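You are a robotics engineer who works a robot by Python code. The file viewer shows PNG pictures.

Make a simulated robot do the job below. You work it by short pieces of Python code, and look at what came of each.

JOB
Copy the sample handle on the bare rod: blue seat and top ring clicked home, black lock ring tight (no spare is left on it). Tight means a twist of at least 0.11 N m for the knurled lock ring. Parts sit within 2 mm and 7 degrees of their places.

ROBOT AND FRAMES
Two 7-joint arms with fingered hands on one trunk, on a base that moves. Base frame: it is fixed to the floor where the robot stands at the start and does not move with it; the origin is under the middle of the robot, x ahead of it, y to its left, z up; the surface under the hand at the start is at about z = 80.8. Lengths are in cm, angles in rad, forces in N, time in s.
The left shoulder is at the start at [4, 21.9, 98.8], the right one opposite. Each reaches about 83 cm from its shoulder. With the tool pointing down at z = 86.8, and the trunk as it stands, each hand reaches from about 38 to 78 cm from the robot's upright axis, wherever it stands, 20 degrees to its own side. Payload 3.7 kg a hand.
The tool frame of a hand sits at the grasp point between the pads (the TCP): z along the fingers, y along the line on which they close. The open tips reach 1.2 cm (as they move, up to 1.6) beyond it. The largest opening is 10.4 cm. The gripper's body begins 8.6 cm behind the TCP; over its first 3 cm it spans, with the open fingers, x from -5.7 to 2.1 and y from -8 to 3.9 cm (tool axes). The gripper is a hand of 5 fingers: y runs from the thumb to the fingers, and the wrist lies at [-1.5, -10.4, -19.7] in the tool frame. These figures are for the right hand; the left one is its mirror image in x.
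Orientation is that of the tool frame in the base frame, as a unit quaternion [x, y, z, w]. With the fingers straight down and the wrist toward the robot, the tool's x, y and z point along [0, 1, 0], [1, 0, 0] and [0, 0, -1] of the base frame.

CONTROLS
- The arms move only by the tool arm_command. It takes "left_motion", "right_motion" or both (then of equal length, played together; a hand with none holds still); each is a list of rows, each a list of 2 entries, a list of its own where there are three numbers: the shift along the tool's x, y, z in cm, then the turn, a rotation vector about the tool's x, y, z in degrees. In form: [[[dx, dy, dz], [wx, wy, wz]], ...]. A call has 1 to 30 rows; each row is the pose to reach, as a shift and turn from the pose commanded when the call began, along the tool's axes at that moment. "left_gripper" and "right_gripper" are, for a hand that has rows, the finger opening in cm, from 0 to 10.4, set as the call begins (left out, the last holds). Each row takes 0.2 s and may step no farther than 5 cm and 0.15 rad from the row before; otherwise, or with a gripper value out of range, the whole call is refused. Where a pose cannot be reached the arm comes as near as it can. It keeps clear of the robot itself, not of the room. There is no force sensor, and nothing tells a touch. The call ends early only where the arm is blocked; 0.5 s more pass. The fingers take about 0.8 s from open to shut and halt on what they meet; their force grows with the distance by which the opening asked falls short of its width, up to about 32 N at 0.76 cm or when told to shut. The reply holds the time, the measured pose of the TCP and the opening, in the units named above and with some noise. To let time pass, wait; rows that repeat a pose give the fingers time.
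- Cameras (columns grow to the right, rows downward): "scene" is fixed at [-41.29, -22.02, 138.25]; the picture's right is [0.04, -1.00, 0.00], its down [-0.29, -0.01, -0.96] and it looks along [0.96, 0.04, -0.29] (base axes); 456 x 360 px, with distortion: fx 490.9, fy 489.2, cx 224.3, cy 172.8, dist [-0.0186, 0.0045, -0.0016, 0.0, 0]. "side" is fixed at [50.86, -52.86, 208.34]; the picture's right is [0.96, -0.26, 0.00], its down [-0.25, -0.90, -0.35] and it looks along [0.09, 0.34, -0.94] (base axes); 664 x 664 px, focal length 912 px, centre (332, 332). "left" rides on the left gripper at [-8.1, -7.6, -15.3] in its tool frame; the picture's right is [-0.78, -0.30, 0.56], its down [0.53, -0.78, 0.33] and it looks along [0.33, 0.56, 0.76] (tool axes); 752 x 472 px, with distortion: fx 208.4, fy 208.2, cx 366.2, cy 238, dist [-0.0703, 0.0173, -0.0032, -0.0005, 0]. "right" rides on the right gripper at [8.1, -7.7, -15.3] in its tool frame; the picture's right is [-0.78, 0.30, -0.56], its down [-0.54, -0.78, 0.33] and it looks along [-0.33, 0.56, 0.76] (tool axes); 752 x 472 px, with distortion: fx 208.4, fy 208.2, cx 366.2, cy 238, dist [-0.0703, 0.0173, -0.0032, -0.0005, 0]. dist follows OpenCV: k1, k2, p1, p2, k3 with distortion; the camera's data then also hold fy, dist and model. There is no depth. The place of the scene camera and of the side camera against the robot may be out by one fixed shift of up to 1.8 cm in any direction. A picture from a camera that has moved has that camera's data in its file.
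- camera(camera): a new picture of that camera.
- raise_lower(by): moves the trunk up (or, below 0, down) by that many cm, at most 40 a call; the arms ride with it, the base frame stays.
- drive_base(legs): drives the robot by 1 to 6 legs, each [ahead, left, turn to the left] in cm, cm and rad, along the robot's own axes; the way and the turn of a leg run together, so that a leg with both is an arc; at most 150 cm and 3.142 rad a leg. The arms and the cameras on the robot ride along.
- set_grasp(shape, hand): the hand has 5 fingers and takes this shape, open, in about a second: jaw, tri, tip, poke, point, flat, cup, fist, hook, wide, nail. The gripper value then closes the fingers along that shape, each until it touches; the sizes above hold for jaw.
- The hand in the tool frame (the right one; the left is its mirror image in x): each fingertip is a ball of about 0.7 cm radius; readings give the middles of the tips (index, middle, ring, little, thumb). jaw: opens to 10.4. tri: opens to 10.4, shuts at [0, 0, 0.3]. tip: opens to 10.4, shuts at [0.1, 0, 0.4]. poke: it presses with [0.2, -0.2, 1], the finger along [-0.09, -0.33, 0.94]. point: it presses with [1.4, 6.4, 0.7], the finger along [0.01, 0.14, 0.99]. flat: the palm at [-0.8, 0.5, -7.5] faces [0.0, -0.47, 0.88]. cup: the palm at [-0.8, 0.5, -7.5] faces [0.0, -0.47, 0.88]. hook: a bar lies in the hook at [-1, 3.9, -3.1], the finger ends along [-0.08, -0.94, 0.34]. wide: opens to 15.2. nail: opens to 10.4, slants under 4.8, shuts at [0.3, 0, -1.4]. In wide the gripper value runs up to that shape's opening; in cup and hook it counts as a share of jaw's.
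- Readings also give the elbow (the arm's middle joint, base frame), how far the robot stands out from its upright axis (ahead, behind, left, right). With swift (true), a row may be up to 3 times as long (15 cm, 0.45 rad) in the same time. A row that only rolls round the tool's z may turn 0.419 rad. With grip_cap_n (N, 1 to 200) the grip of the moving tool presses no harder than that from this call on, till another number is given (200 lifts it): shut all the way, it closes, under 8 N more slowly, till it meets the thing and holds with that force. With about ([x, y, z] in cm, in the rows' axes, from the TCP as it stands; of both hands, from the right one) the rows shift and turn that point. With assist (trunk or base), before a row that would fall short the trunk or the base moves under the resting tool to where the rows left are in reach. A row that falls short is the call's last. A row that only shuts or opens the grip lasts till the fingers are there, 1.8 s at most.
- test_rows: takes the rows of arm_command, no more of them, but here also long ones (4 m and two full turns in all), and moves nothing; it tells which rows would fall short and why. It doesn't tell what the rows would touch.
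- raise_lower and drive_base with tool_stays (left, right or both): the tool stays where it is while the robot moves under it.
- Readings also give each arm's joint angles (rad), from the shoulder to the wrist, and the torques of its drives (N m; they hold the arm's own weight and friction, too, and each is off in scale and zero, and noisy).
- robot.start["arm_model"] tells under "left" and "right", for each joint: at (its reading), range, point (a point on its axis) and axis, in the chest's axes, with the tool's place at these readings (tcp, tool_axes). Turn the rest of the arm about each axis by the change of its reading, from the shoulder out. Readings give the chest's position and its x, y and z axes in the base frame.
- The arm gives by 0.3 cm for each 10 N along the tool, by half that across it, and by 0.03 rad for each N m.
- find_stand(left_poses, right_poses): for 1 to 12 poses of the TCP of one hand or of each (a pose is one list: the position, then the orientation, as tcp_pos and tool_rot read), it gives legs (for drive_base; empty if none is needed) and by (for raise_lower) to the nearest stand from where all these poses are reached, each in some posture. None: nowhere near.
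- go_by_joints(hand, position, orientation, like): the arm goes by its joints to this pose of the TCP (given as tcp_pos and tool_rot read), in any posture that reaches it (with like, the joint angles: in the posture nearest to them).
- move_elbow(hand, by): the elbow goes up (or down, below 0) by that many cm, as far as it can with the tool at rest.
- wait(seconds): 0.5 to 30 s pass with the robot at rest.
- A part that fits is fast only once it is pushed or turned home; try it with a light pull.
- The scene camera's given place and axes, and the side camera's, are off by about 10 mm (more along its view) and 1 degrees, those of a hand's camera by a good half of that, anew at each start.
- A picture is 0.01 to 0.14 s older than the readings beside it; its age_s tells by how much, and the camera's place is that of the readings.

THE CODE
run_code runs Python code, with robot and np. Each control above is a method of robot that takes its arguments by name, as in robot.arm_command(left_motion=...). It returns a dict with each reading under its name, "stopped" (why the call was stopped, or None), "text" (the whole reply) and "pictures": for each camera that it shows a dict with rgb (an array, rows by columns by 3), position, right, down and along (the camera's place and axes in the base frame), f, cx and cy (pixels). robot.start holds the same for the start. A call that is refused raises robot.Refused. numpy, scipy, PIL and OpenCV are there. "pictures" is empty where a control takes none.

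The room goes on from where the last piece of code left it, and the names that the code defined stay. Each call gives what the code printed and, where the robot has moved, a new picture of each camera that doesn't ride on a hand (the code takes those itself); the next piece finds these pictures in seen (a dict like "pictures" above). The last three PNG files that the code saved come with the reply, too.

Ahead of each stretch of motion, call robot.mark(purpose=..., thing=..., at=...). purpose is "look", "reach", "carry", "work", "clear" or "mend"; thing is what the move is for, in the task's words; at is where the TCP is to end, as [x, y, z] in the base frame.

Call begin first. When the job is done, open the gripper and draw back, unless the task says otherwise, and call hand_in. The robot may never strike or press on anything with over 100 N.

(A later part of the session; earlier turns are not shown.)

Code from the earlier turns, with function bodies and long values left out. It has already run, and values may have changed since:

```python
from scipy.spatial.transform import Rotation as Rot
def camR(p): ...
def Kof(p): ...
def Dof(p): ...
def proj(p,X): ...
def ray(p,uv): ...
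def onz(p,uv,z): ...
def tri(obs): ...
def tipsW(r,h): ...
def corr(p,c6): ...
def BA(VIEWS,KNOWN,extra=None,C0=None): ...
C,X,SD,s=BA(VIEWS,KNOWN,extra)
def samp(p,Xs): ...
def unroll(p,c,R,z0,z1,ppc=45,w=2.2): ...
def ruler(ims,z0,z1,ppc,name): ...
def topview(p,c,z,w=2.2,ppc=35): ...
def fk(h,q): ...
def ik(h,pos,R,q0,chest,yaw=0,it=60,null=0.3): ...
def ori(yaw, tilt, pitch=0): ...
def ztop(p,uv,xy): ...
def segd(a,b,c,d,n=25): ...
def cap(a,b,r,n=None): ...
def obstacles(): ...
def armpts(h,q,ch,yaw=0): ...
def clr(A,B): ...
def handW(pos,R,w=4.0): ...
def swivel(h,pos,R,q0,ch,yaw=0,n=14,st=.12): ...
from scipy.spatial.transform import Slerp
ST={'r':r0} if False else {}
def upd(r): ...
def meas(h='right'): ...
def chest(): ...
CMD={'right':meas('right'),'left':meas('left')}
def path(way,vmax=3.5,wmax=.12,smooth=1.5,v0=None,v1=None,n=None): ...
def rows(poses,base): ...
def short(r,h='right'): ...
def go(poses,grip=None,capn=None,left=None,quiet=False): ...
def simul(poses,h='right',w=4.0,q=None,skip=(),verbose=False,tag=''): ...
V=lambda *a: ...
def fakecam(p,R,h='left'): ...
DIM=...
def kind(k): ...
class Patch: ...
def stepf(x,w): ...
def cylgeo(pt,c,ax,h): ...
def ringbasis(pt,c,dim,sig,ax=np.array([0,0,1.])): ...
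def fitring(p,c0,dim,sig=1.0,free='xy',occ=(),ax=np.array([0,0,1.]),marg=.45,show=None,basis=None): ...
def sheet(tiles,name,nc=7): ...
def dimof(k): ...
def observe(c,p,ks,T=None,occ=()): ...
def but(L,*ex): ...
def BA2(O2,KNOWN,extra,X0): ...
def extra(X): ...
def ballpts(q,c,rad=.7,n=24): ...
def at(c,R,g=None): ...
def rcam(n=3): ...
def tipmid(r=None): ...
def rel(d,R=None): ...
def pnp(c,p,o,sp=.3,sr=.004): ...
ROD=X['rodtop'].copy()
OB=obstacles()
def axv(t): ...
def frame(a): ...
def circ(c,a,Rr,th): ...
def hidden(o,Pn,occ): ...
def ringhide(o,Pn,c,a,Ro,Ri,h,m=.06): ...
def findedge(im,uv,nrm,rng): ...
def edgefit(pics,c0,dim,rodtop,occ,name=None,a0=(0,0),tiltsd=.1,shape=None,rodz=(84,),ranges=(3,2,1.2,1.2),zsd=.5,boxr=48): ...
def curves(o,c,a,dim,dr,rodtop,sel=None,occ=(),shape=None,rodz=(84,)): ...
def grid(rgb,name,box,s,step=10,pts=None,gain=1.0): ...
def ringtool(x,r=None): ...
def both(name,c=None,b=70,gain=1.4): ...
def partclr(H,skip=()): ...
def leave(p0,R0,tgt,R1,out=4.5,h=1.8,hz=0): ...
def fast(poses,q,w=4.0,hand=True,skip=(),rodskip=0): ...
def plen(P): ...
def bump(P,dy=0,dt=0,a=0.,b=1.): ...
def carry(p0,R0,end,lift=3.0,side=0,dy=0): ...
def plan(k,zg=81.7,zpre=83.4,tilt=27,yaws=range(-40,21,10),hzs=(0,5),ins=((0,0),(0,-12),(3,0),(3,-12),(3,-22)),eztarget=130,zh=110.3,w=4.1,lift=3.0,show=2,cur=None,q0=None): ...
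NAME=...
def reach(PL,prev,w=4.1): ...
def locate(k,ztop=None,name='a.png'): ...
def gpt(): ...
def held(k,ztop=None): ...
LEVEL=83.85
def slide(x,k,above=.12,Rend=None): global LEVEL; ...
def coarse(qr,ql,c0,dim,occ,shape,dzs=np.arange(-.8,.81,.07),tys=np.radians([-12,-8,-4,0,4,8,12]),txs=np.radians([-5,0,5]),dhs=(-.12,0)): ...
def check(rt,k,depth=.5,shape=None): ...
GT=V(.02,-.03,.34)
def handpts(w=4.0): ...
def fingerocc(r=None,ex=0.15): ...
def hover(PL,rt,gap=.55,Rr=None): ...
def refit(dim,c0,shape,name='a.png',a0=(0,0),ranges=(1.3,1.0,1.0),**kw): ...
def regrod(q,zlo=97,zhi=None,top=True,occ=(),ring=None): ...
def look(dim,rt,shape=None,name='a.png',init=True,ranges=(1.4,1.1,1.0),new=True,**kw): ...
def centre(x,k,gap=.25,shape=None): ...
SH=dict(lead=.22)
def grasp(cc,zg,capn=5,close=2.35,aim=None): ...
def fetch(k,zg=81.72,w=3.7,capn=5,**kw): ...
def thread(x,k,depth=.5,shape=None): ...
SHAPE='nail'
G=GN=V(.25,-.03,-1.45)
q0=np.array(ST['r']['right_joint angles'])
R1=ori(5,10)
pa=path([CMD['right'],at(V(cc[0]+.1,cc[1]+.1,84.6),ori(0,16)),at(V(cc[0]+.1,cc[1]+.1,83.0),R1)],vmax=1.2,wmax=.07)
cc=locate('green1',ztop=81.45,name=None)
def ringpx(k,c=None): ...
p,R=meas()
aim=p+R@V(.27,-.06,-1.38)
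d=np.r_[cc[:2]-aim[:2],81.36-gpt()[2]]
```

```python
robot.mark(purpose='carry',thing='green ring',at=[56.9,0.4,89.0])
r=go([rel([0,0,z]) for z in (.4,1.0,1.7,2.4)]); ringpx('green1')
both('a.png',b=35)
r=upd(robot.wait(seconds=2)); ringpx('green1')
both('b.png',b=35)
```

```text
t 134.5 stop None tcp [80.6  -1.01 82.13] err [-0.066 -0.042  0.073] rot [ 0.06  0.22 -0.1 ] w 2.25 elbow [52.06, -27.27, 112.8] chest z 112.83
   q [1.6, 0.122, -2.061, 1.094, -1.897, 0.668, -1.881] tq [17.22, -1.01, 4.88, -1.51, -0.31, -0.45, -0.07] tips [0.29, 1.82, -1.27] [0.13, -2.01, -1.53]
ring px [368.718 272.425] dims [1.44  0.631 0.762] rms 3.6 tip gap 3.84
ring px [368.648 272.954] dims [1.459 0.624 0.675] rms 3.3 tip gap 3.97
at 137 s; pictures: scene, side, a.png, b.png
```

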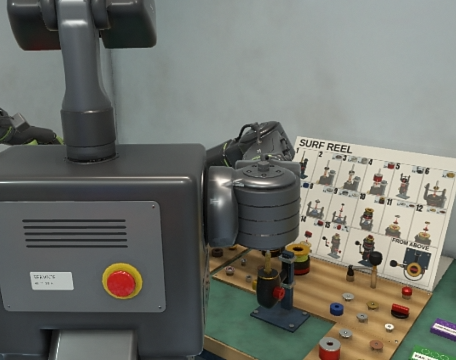

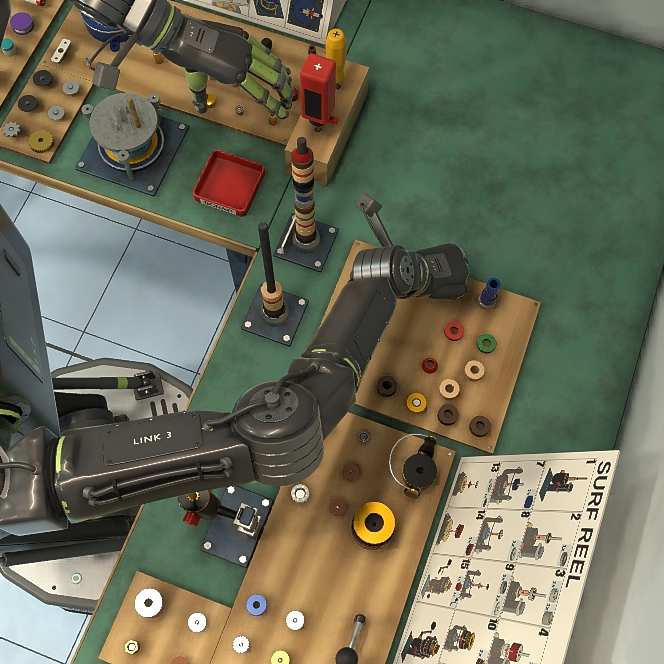

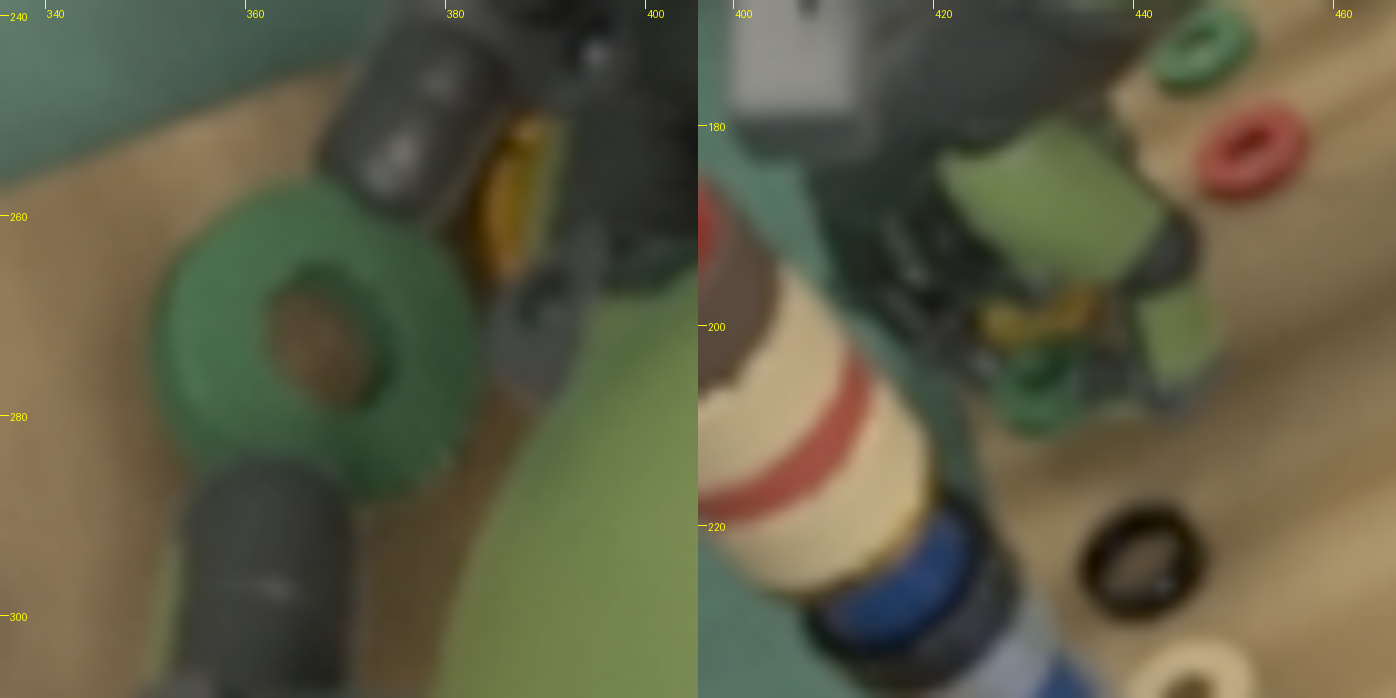

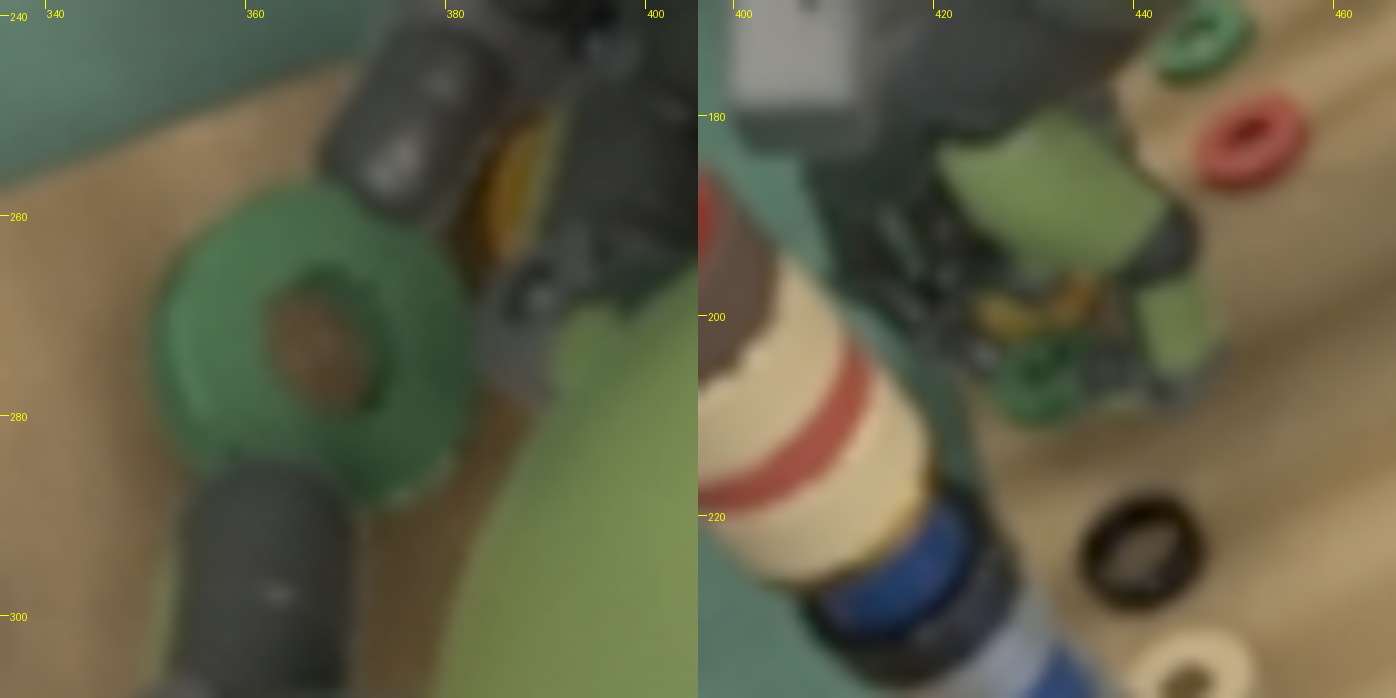

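```python
def carry(p0,R0,end,lift=3.0,side=0,dy=0,vmax=3.5):
    pe,Re=end; mid=Slerp([0,1],Rot.from_matrix([R0,Re])); m=lambda t:mid(t).as_matrix()
    u=p0-pe; u[2]=0; L=np.linalg.norm(u); u/=L; n=(SHAPE=='nail')
    l1=min(L,max(13.,L*.6)); w1=pe+u*l1; w1[2]=97+max(0,pe[2]-111)*.5; w1[1]-=side
    w2=pe+u*min(8.5+n,L*.8)+[0,-side*.8,-3.5+1.5*n]; w3=pe+u*(4+n)+[0,-side*.4,1.6+.3*n]
    P=path([(p0,R0),(p0+[0,0,lift],R0),(w1,m(.1)),(w2,m(.45)),(w3,m(.8)),(pe+[0,0,1.3],Re),(pe,Re)],smooth=1.1,vmax=VC)
    return bump(P,dy,0,.08,.95) if dy else P
VC=2.6
rt=V(.24,.02,-1.42); PL=dict(k='green1',tilt=10,side=3,dy=-10,lift=2.0)
hover(PL,rt,gap=.6); ringpx('green1')
x=look(DIM['green'],rt,SH)
```

```text
{'arm': 5.1, 'rod': 2.7, 'hand': 5.2, 'part': 2.53, 'mg': 0.5, 'q6': 0.68, 'er': 0.0, 'ez': 133.3} over top 1.7
t 140.5 stop None tcp [ 56.93  -0.22 108.73] err [-0.093 -0.123  0.112] rot [ 0.06 -0.08  0.28] w 2.28 elbow [43.44, -33.23, 133.11] chest z 112.83
   q [2.309, 0.325, -1.77, 2.018, -1.593, 1.293, -1.279] tq [10.83, 1.25, 4.74, -2.87, -0.64, -0.16, -0.04] tips [0.29, 1.82, -1.27] [0.28, -2.16, -1.5]
ring px [372.46  269.929] dims [1.463 0.739 1.596] rms 14.3 tip gap 3.99
ring off [0.035 0.007] (init [-0.11  0.12  0.08] sc 3.59 s 0.18) gap 0.43 tilt [-0.4 -0.3] in tool [ 0.27  -0.025 -1.259] cam [ 0.13 -0.05 -0.01] [ 0.11 -0.02 -0.03  0.01] [ 0.01  0.02 -0.03]
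at 141 s; pictures: scene, side, a.png
```

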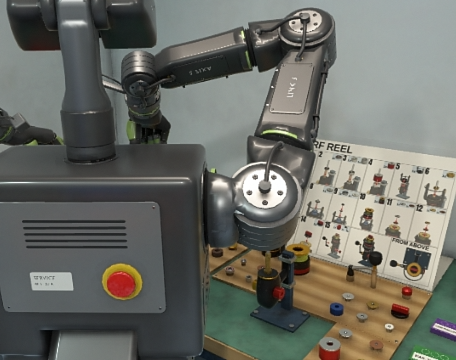

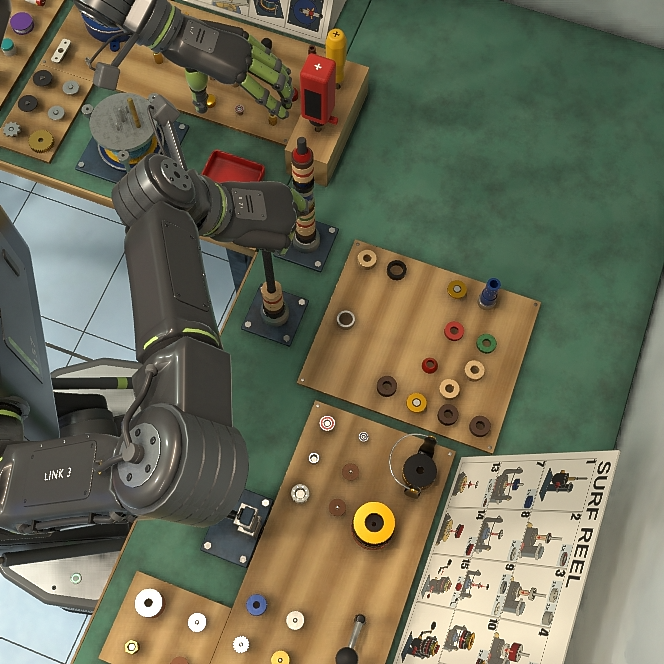

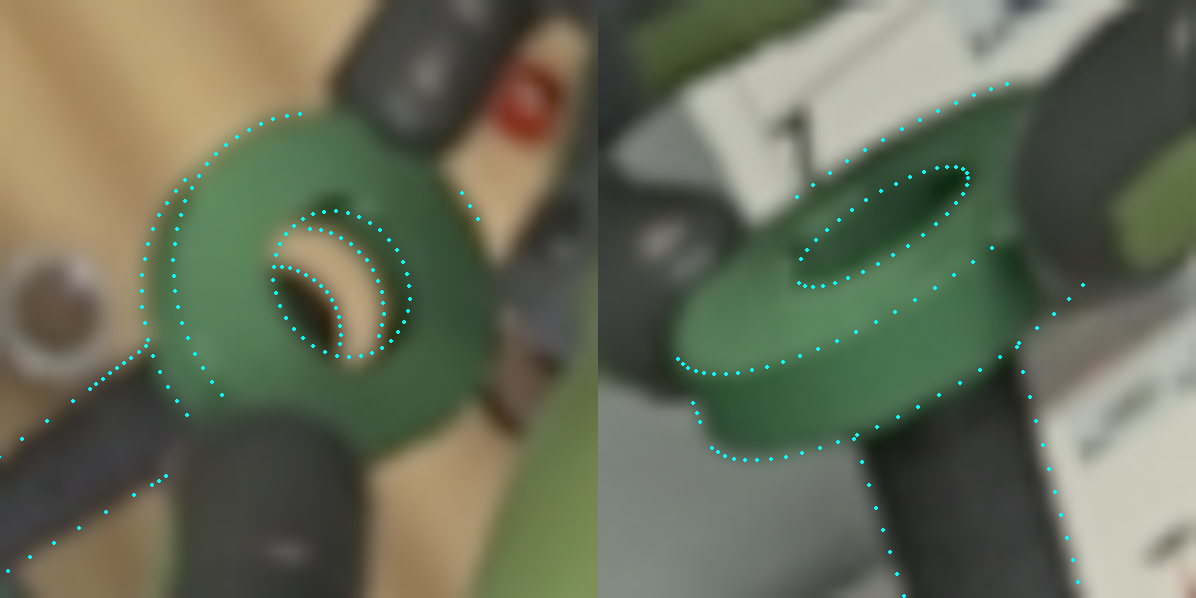

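```python
x,ok=thread(x,'green1',depth=.6,shape=SH); assert ok
def pivot_slide(x,k,t0,t1=32,above=.15,yaw=-5):
    global LEVEL
    h=DIM[kind(k)][2]; rt=ringtool(x); p,R=CMD['right']; mid=rt-R.T@V(0,0,h/2); c=p+R@mid
    d0=ROD[2]-x[2]; dz=x[2]-h-LEVEL-above
    zs=[z for z in np.r_[.35,.8,1.4,2.2,3.2,4.5] if z<dz-.3]
    if dz>5.0: zs+=[4.5+(-pp[2]) for pp,_ in path([(V(0,0,0),R),(V(0,0,4.5-dz),R)],vmax=2.8,v0=1.4,v1=.3)]
    else: zs.append(dz)
    P=[]
    for z in zs:
        t=t0+(t1-t0)*np.interp(z+d0,[d0,.5,1.2,2.2,3.8],[0,.25,.5,.77,1]); Rz=R@Rot.from_euler('y',t-t0,degrees=True).as_matrix(); P.append((c-[0,0,z]-Rz@mid,Rz))
    sh=np.array(ROD[:2])-c[:2]
    print('rod clearance',[round(float(clr(handW(pp+np.r_[sh,0],RR_,2.5)[8:],OB['rod'])),2) for pp,RR_ in P])
    q,b=fast(P,np.array(ST['r']['right_joint angles']),3,hand=False); print('slide %.2f'%dz,b); assert b['er']<.2 and b['arm']>2
    return P
P=pivot_slide(x,'green1',10)
```

```text
ring off [ 0.044 -0.088] (init [ 0.   -0.05 -0.03] sc 3.27 s -0.06) gap -0.69 tilt [-0.8  1.9] in tool [ 0.253  0.073 -1.155] cam [-0.01  0.   -0.03] [ 0.13 -0.02 -0.03  0.01] [ 0.02  0.02 -0.02]
threaded True
rod clearance [0.64, 0.53, 0.45, 0.57, 0.65, 0.66, 0.66, 0.7, 0.66, 0.68, 0.66, 0.68, 0.7]
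slide 18.53 {'arm': 5.9, 'rod': 99.0, 'hand': 99.0, 'part': 99.0, 'mg': 0.22, 'q6': 1.04, 'er': 0.0, 'ez': 116.8}
at 142 s; pictures: scene, side, b.png
```

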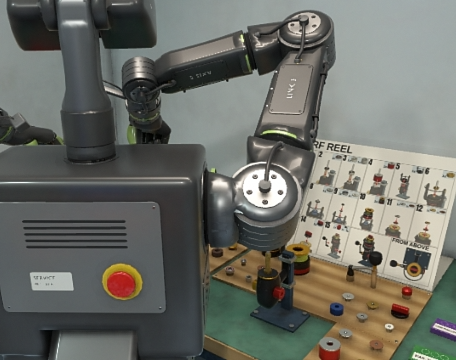

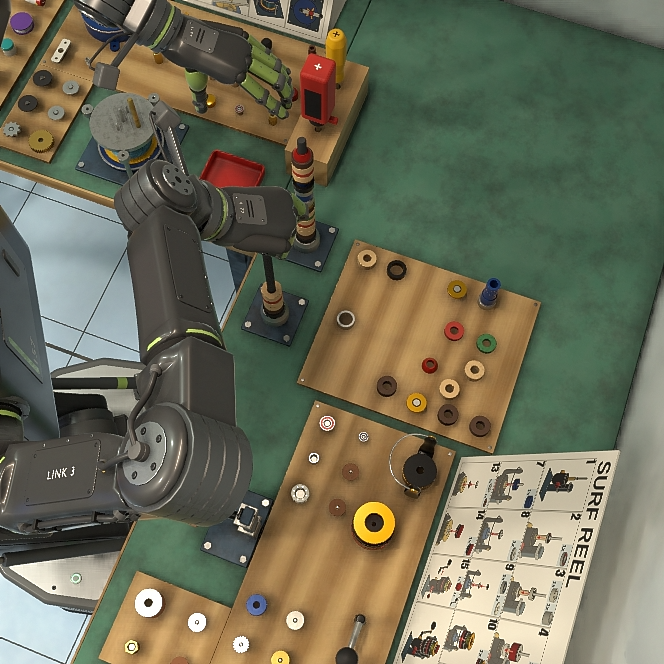

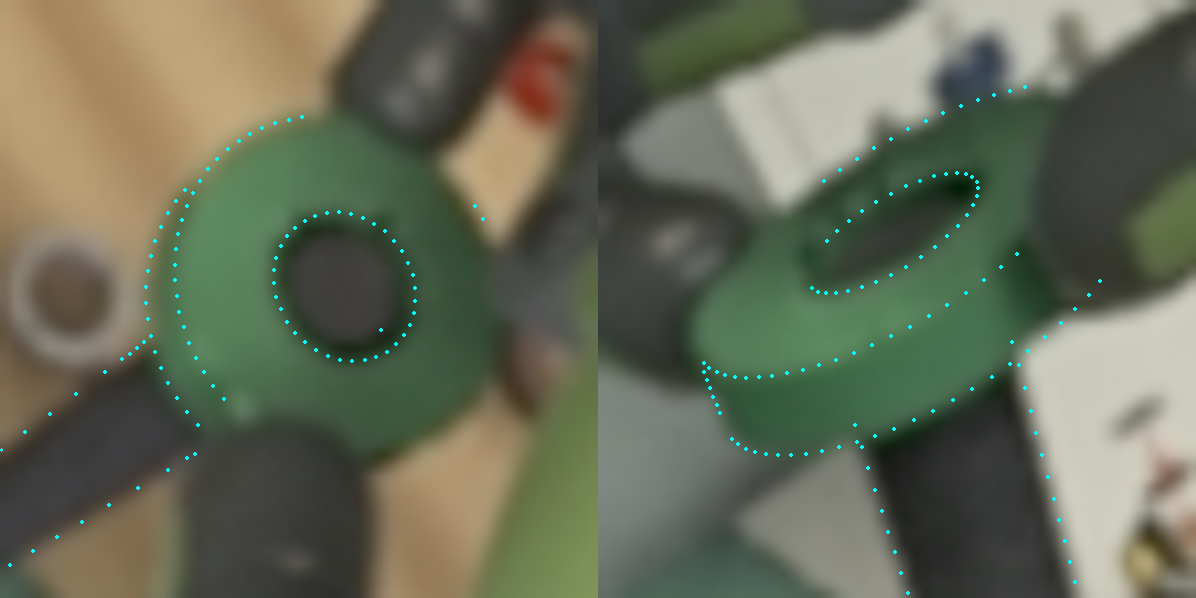

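```python
P=pivot_slide(x,'green1',10,t1=31,above=.35)
r=go(P); LEVEL+=DIM['green'][2]; both('a.png',b=50); print(LEVEL)
```

```text
rod clearance [0.64, 0.52, 0.43, 0.56, 0.62, 0.66, 0.66, 0.68, 0.66, 0.68, 0.66, 0.69, 0.67]
slide 18.33 {'arm': 6.4, 'rod': 99.0, 'hand': 99.0, 'part': 99.0, 'mg': 0.23, 'q6': 1.05, 'er': 0.0, 'ez': 117.3}
t 144.8 stop None tcp [56.82  0.14 89.45] err [-0.154 -0.025  0.154] rot [ 0.12 -0.1   0.18] w 2.3 elbow [49.75, -36.87, 117.31] chest z 112.58
   q [1.766, 0.447, -2.042, 2.269, -2.595, 1.094, -0.656] tq [11.64, -1.57, 4.97, 1.07, -0.68, 0.01, -0.01] tips [0.15, 1.84, -1.43] [0.22, -2.08, -1.52]
90.21999999999998
at 145 s; pictures: scene, side, a.png
```

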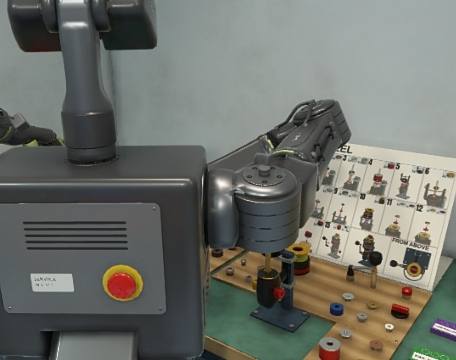

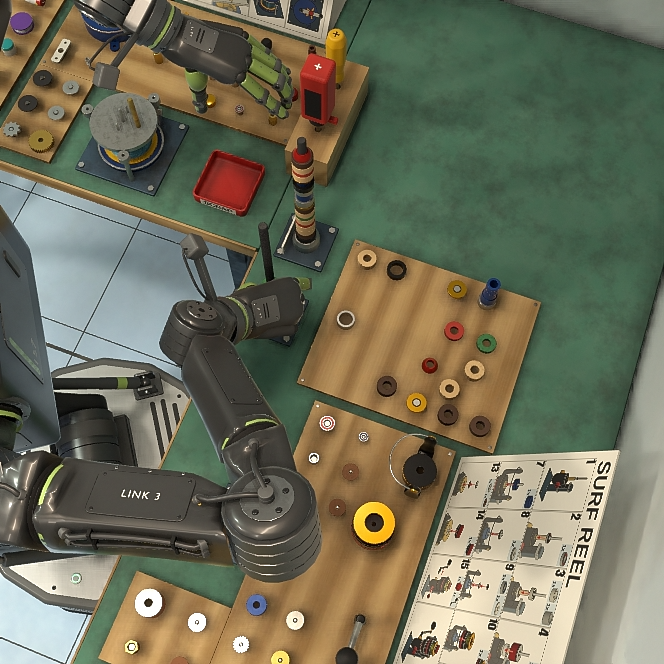

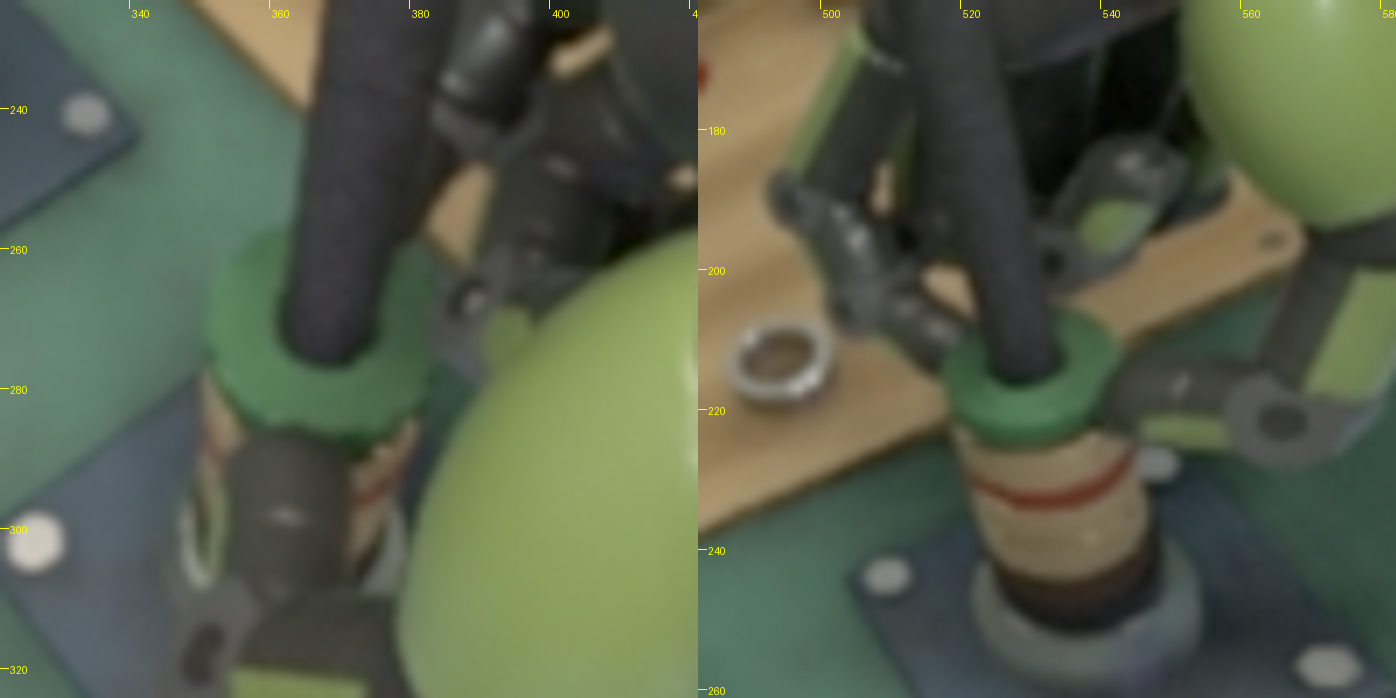

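```python
robot.mark(purpose='clear',thing='green ring',at=np.round(CMD['right'][0],1).tolist())
r=upd(robot.set_grasp(shape='tip',hand='right')); SHAPE='tip'; G=GT; VC=3.5
for k in ('corkA','corkD','corkF'): PL=plan(k,w=4.1,yaws=range(-40,31,10),show=1)
```

```text
corkA cost 50.1 yaw 0 hz 5 side 3 dy -12 {'arm': 2.6, 'rod': 2.1, 'hand': 2.3, 'part': 0.73, 'mg': 0.21, 'q6': 0.59, 'er': 0.0, 'ez': 113.8} {'arm': 2.6, 'rod': 2.7, 'hand': 2.3, 'part': 1.27, 'mg': 0.37, 'q6': 0.59, 'er': 0.0, 'ez': 133.1}
corkD cost 40.3 yaw -40 hz 0 side 0 dy 0 {'arm': 5.2, 'rod': 2.7, 'hand': 3.8, 'part': 1.4, 'mg': 0.21, 'q6': 0.83, 'er': 0.0, 'ez': 113.1} {'arm': 6.6, 'rod': 2.3, 'hand': 4.3, 'part': 2.01, 'mg': 0.37, 'q6': 0.84, 'er': 0.0, 'ez': 130.4}
corkF cost 86.2 yaw -10 hz 5 side 3 dy -22 {'arm': 5.5, 'rod': 2.6, 'hand': 0.8, 'part': 0.31, 'mg': 0.21, 'q6': 0.33, 'er': 0.0, 'ez': 115.3} {'arm': 9.6, 'rod': 3.0, 'hand': 1.8, 'part': 1.06, 'mg': 0.23, 'q6': 0.33, 'er': 0.0, 'ez': 132.9}
at 146 s; pictures: scene, side
```

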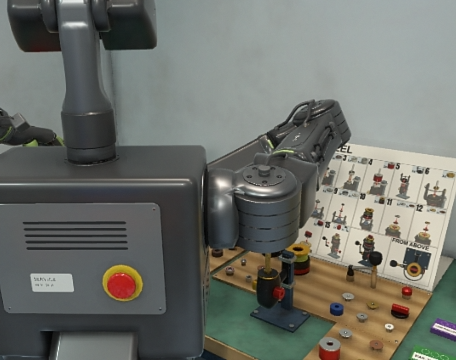

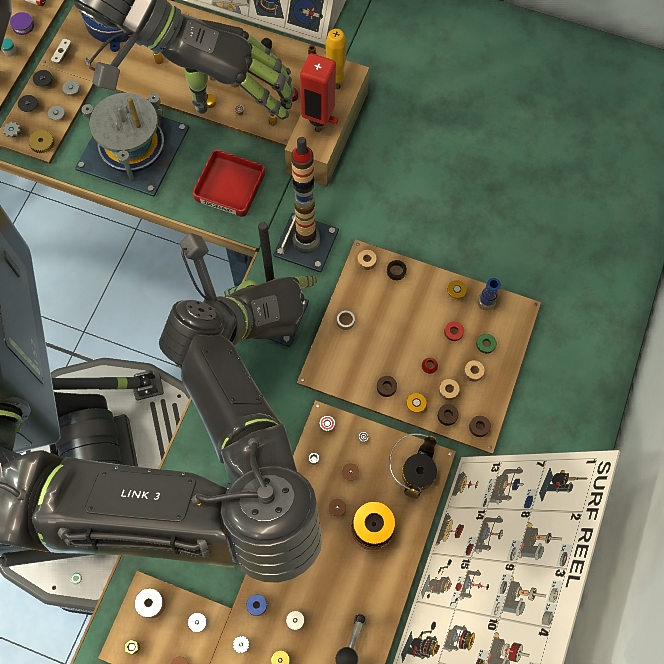

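```python
def reach(PL,prev,w=4.1,hold=True):
    k=PL['k']; assert PL['a']['er']<.2 and PL['a']['arm']>2 and PL['a']['rod']>1.2
    robot.mark(purpose='reach',thing=NAME[kind(k)],at=np.round(at(V(*X[k][:2],PL['zg']),PL['R'])[0],1).tolist())
    return go([CMD['right']]*hold+PL['pb'],grip=w,capn=None if hold else 8)
def grasp(cc,zg,capn=8,close=2.35,aim=None,nrows=2):
    p,R=meas(); a=p+R@(V(.02,-.03,.3) if aim is None else aim)
    d=np.r_[cc[:2]-a[:2],zg-gpt()[2]]
    go([rel(d*[1,1,.45]),rel(d*[1,1,.85]),rel(d)],quiet=True); z1=gpt()[2]; tq=ST['r']['right_joint torques'][0]
    r=go([CMD['right']]*nrows,grip=close,capn=capn,quiet=True); t=np.array(r['right_fingertips'])
    if np.linalg.norm(t[0]-t[4])>close+1.85: r=upd(robot.wait(seconds=.5)); t=np.array(r['right_fingertips'])
    print('grasp z %.2f -> %.2f (cmd tcp %.2f)'%(z1,gpt()[2],CMD['right'][0][2]),'tq',tq,r['right_joint torques'][0],'w',r['right_gripper_width'],'tip gap %.2f'%np.linalg.norm(t[0]-t[4]),t[0],t[4])
    return r
def fetch(k,zg=81.72,w=3.9,capn=6,hold=True,**kw):
    PL=plan(k,zg=zg,w=w,**kw); reach(PL,None,w,hold)
    t=np.array(ST['r']['right_fingertips']); assert np.linalg.norm(t[0]-t[4])>4.95
    cc=locate(k,name=None); assert np.linalg.norm(cc[:2]-X[k][:2])<.35
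    r=grasp(cc,zg,capn); t=np.array(r['right_fingertips']); assert 3.5<np.linalg.norm(t[0]-t[4])<4.25
    rt=held(k); assert np.abs(rt[:2]).max()<.5
    rt=V(rt[0]-.07,rt[1],rt[2]+.14)
    hover(PL,rt); x=look(DIM[kind(k)],rt,dict(lead=.15)); return PL,x
PL,x=fetch('corkD',hold=False,yaws=(-40,-30))
```

```text
corkD cost 40.2 yaw -40 hz 0 side 0 dy 0 {'arm': 5.2, 'rod': 2.7, 'hand': 3.9, 'part': 1.42, 'mg': 0.21, 'q6': 0.83, 'er': 0.0, 'ez': 113.1} {'arm': 6.6, 'rod': 2.3, 'hand': 4.3, 'part': 2.02, 'mg': 0.37, 'q6': 0.84, 'er': 0.0, 'ez': 130.4}
corkD cost 40.9 yaw -40 hz 0 side 3 dy 0 {'arm': 5.2, 'rod': 2.7, 'hand': 3.9, 'part': 1.42, 'mg': 0.21, 'q6': 0.83, 'er': 0.0, 'ez': 113.1} {'arm': 6.6, 'rod': 3.6, 'hand': 4.3, 'part': 1.97, 'mg': 0.37, 'q6': 0.84, 'er': 0.0, 'ez': 130.8}
t 148.8 stop None tcp [ 82.66 -16.94  83.81] err [-0.201 -0.095  0.116] rot [0.26 0.06 0.07] w 3.65 elbow [49.86, -37.36, 114.38] chest z 112.6
   q [1.663, 0.45, -2.126, 1.403, -2.307, 0.859, -0.846] tq [16.49, -0.71, 5.17, -0.46, -0.71, -0.09, 0.01] tips [-0.02, 2.56, 0.44] [-0.01, -2.86, 0.31]
ring [ 82.86  -16.779  82.04 ] vs map [-0.089 -0.085] vs tips [ 0.214 -0.057] rms 5.4
grasp z 81.87 -> 81.83 (cmd tcp 81.90) tq 15.95 16.41 w 2.47 tip gap 3.86 [-0.04  1.82  0.45] [ 0.09 -2.04  0.34]
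held in tool [ 0.106 -0.13   0.145]
{'arm': 6.5, 'rod': 2.5, 'hand': 4.4, 'part': 2.03, 'mg': 0.39, 'q6': 0.85, 'er': 0.0, 'ez': 130.2} over top 2.1
t 154.3 stop None tcp [ 57.07  -0.31 110.95] err [-0.087 -0.028  0.165] rot [ 0.26 -0.16 -0.29] w 2.56 elbow [43.16, -38.72, 130.2] chest z 112.92
   q [2.236, 0.522, -1.702, 2.145, -1.728, 1.15, -1.131] tq [10.9, -1.28, 4.94, -2.67, -0.69, -0.23, -0.05] tips [-0.04, 1.82, 0.45] [0.09, -2.04, 0.34]
ring off [0.109 0.067] (init [ 0.08 -0.02 -0.14] sc 4.21 s 0.00) gap 0.80 tilt [0.2 0.1] in tool [ 0.158 -0.107  0.106] cam [-0.01  0.02 -0.03] [ 0.13 -0.02 -0.03  0.02] [-0.04 -0.06 -0.06]
at 154 s; pictures: scene, side, a.png
```

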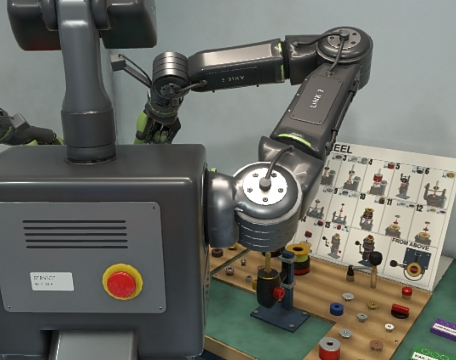

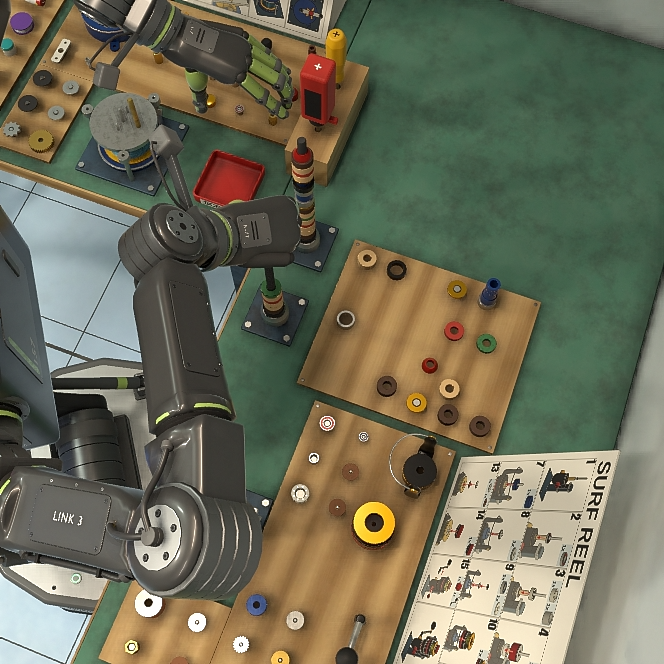

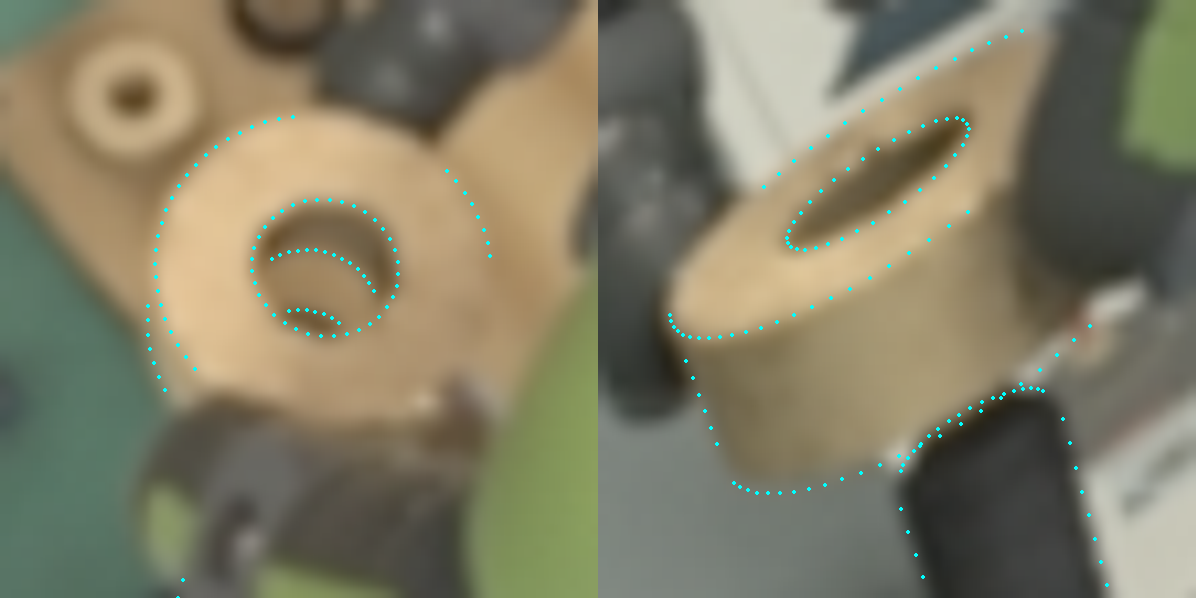

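```python
x,ok=thread(x,'corkD'); assert ok; r=slide(x,'corkD'); print(LEVEL)
```

```text
ring off [0.072 0.013] (init [-0.02 -0.02  0.05] sc 4.33 s 0.00) gap -0.67 tilt [2.1 0.5] in tool [ 0.146 -0.031  0.312] cam [ 0.01  0.01 -0.01] [ 0.13 -0.02 -0.03  0.01] [-0.01  0.08 -0.06]
threaded True
slide 17.88 {'arm': 8.7, 'rod': 99.0, 'hand': 99.0, 'part': 99.0, 'mg': 0.24, 'q6': 1.11, 'er': 0.0, 'ez': 119.7}
t 157.8 stop None tcp [56.95 -0.59 91.79] err [-0.058 -0.211  0.184] rot [ 0.26 -0.04 -0.09] w 2.53 elbow [49.46, -36.96, 119.75] chest z 112.87
   q [1.838, 0.445, -1.99, 2.278, -2.435, 1.134, -0.747] tq [11.48, -1.09, 4.12, 0.16, -0.59, 0.09, 0.0] tips [0.03, 1.74, 0.41] [-0.02, -2.02, 0.34]
91.45999999999998
at 158 s; pictures: scene, side, b.png, c.png
```

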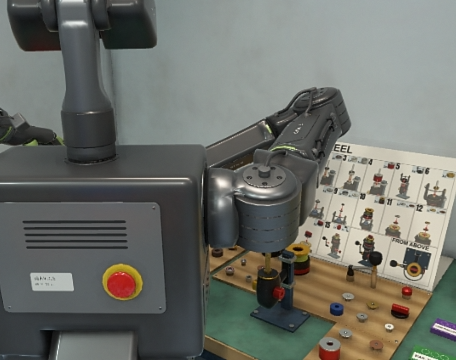

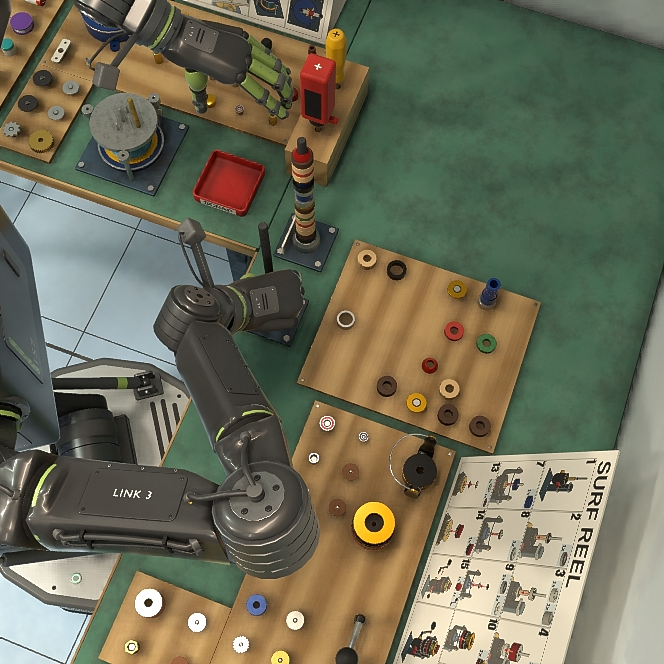

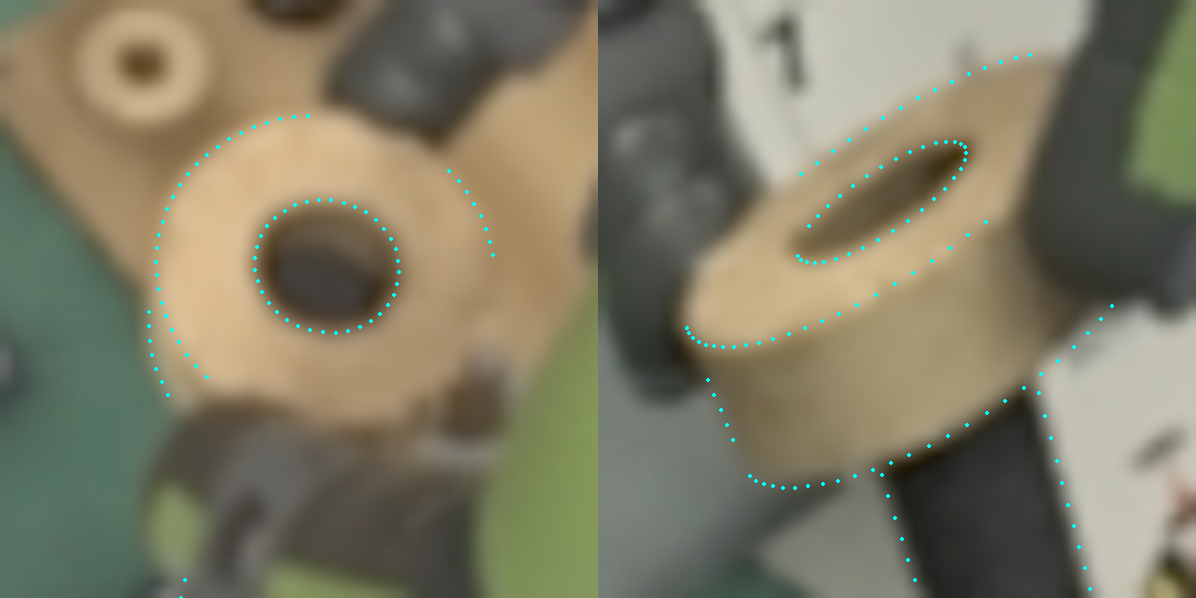

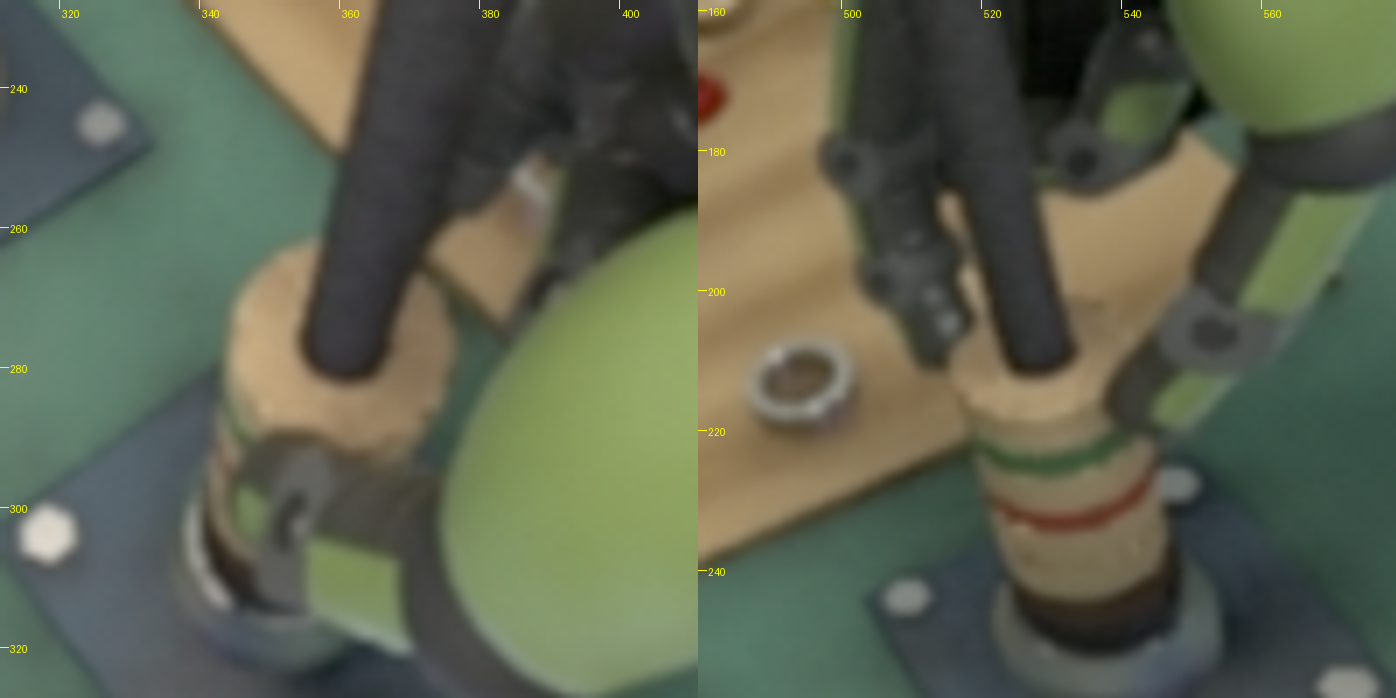

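```python
import time
for k in ['brown2','brown3','brown4']:
    for tilt in (27,20,12):
        t0=time.time(); print('tilt',tilt)
        try: PL=plan(k,zg=81.72,w=3.9,tilt=tilt,yaws=range(-50,11,10),show=1)
        except Exception as e: print(e)
print(time.time()-t0)
print({k:np.round(v,2) for k,v in X.items()})
print({k:(v.shape, np.round(v[:,:3].mean(0),1)) for k,v in OB.items()})
```

```text
tilt 27
brown2 cost 68.0 yaw 0 hz 5 side 3 dy -22 {'arm': 7.1, 'rod': 3.1, 'hand': 0.7, 'part': 1.24, 'mg': 0.2, 'q6': 0.43, 'er': 0.0, 'ez': 114.1} {'arm': 7.9, 'rod': 4.4, 'hand': 1.3, 'part': 1.67, 'mg': 0.32, 'q6': 0.43, 'er': 0.0, 'ez': 131.7}
tilt 20
brown2 cost 40.7 yaw -10 hz 5 side 0 dy -12 {'arm': 7.8, 'rod': 3.1, 'hand': 1.4, 'part': 0.94, 'mg': 0.2, 'q6': 0.73, 'er': 0.0, 'ez': 115.2} {'arm': 8.8, 'rod': 3.3, 'hand': 1.9, 'part': 1.33, 'mg': 0.37, 'q6': 0.73, 'er': 0.0, 'ez': 132.6}
tilt 12
brown2 cost 37.2 yaw -20 hz 0 side 0 dy -12 {'arm': 7.5, 'rod': 2.9, 'hand': 2.3, 'part': 0.54, 'mg': 0.2, 'q6': 0.98, 'er': 0.0, 'ez': 116.9} {'arm': 8.1, 'rod': 3.2, 'hand': 2.4, 'part': 1.06, 'mg': 0.35, 'q6': 0.98, 'er': 0.0, 'ez': 132.8}
tilt 27
brown3 cost 191.6 yaw -20 hz 0 side 0 dy -12 {'arm': 7.1, 'rod': 3.2, 'hand': -0.0, 'part': 0.07, 'mg': 0.2, 'q6': 0.52, 'er': 0.0, 'ez': 114.3} {'arm': 10.4, 'rod': 3.4, 'hand': 0.2, 'part': 0.75, 'mg': 0.35, 'q6': 0.53, 'er': 0.0, 'ez': 131.4}
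tilt 20
brown3 cost 116.1 yaw -20 hz 5 side 0 dy -12 {'arm': 7.8, 'rod': 3.2, 'hand': 0.8, 'part': 0.06, 'mg': 0.2, 'q6': 0.64, 'er': 0.0, 'ez': 115.1} {'arm': 10.2, 'rod': 3.4, 'hand': 0.9, 'part': 0.75, 'mg': 0.36, 'q6': 0.65, 'er': 0.0, 'ez': 132.2}
tilt 12
brown3 cost 84.0 yaw -10 hz 5 side 3 dy -22 {'arm': 7.8, 'rod': 3.3, 'hand': 0.9, 'part': 0.37, 'mg': 0.2, 'q6': 0.6, 'er': 0.0, 'ez': 116.5} {'arm': 10.2, 'rod': 3.2, 'hand': 1.1, 'part': 0.95, 'mg': 0.3, 'q6': 0.61, 'er': 0.0, 'ez': 134.3}
tilt 27
brown4 cost 308.8 yaw -40 hz 0 side 0 dy 0 {'arm': 7.2, 'rod': 3.2, 'hand': -0.5, 'part': -0.05, 'mg': 0.2, 'q6': 0.76, 'er': 0.0, 'ez': 113.4} {'arm': 9.1, 'rod': 3.3, 'hand': -0.5, 'part': 0.65, 'mg': 0.37, 'q6': 0.77, 'er': 0.0, 'ez': 130.2}
tilt 20
brown4 cost 282.0 yaw -40 hz 0 side 0 dy 0 {'arm': 7.5, 'rod': 3.2, 'hand': -0.4, 'part': -0.04, 'mg': 0.2, 'q6': 0.83, 'er': 0.0, 'ez': 114.5} {'arm': 8.8, 'rod': 3.2, 'hand': -0.3, 'part': 0.65, 'mg': 0.39, 'q6': 0.85, 'er': 0.0, 'ez': 131.6}
tilt 12
brown4 cost 225.7 yaw 10 hz 5 side 3 dy -22 {'arm': 7.8, 'rod': 3.2, 'hand': -0.2, 'part': 1.28, 'mg': 0.2, 'q6': 0.43, 'er': 0.0, 'ez': 113.7} {'arm': 8.9, 'rod': 3.3, 'hand': 0.3, 'part': 1.56, 'mg': 0.12, 'q6': 0.44, 'er': 0.0, 'ez': 139.2}
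5.540801048278809
{'bFL': array([61.24,  0.54, 80.78]), 'bFR': array([57.65, -4.52, 80.71]), 'bNL': array([56.18,  4.12, 80.84]), 'bNR': array([52.55, -0.92, 80.8 ]), 'black': array([70.12,  0.09, 81.72]), 'brown1': array([72.85, -3.36, 81.87]), 'brown2': array([ 69.89, -15.73,  81.9 ]), 'brown3': array([ 77.21, -22.07,  81.87]), 'brown4': array([ 81.17, -24.89,  81.88]), 'cone': array([ 76.86, -14.09,  81.69]), 'corkA': array([72.62,  4.62, 81.82]), 'corkB': array([76.72, -6.47, 81.82]), 'corkC': array([ 73.52, -11.1 ,  81.84]), 'corkD': array([ 82.95, -16.69,  81.84]), 'corkE': array([ 64.2 , -10.46,  81.86]), 'corkF': array([ 78.54, -18.5 ,  81.84]), 'gold1': array([84.44, -3.72, 81.6 ]), 'gold2': array([ 73.34, -19.3 ,  81.76]), 'green1': array([80.6 , -1.03, 81.36]), 'green2': array([ 86.12, -13.01,  81.37]), 'lock': array([76.57,  1.83, 81.58]), 'red1': array([82.06, -9.93, 81.37]), 'red2': array([ 63.69, -17.73,  81.5 ]), 'rodbase': array([56.88, -0.19, 82.67]), 'rodtop': array([ 56.87,  -0.18, 108.89]), 'sFL': array([68.82, 11.14, 80.8 ]), 'sFR': array([65.2 ,  6.1 , 80.77]), 'sNR': array([60.15,  9.72, 80.69]), 'samtop': array([ 64.38,  10.42, 108.74]), 'scFL': array([95.44, -8.79, 80.66]), 'scFR': array([ 81.72, -28.02,  80.65]), 'scNL': array([72.06,  7.83, 80.66]), 'scNR': array([ 58.37, -11.44,  80.66]), 'seat': array([88.35, -6.5 , 87.39]), 'silver': array([66.86, -4.18, 81.75]), 'bear1': array([ 60.11, -19.06,  82.09]), 'bear2': array([ 64.61, -22.23,  81.84])}
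{'spindle': ((20, 4), array([ 40.4, -26.6,  93. ])), 'post': ((12, 4), array([ 46.7, -30.6,  86.2])), 'rotor': ((37, 4), array([ 69.4, -28.1,  85.3])), 'spool': ((5, 4), array([ 62.3, -34.6,  82.5])), 'poster': ((320, 4), array([ 75.6, -43.5,  93.2])), 'sample': ((31, 4), array([64.4, 10.4, 95.3])), 'rod': ((29, 4), array([56.9, -0.2, 94.7])), 'driver': ((33, 4), array([72.6, 28.7, 92.3]))}
at 158 s; pictures: none, as the robot has not moved
```

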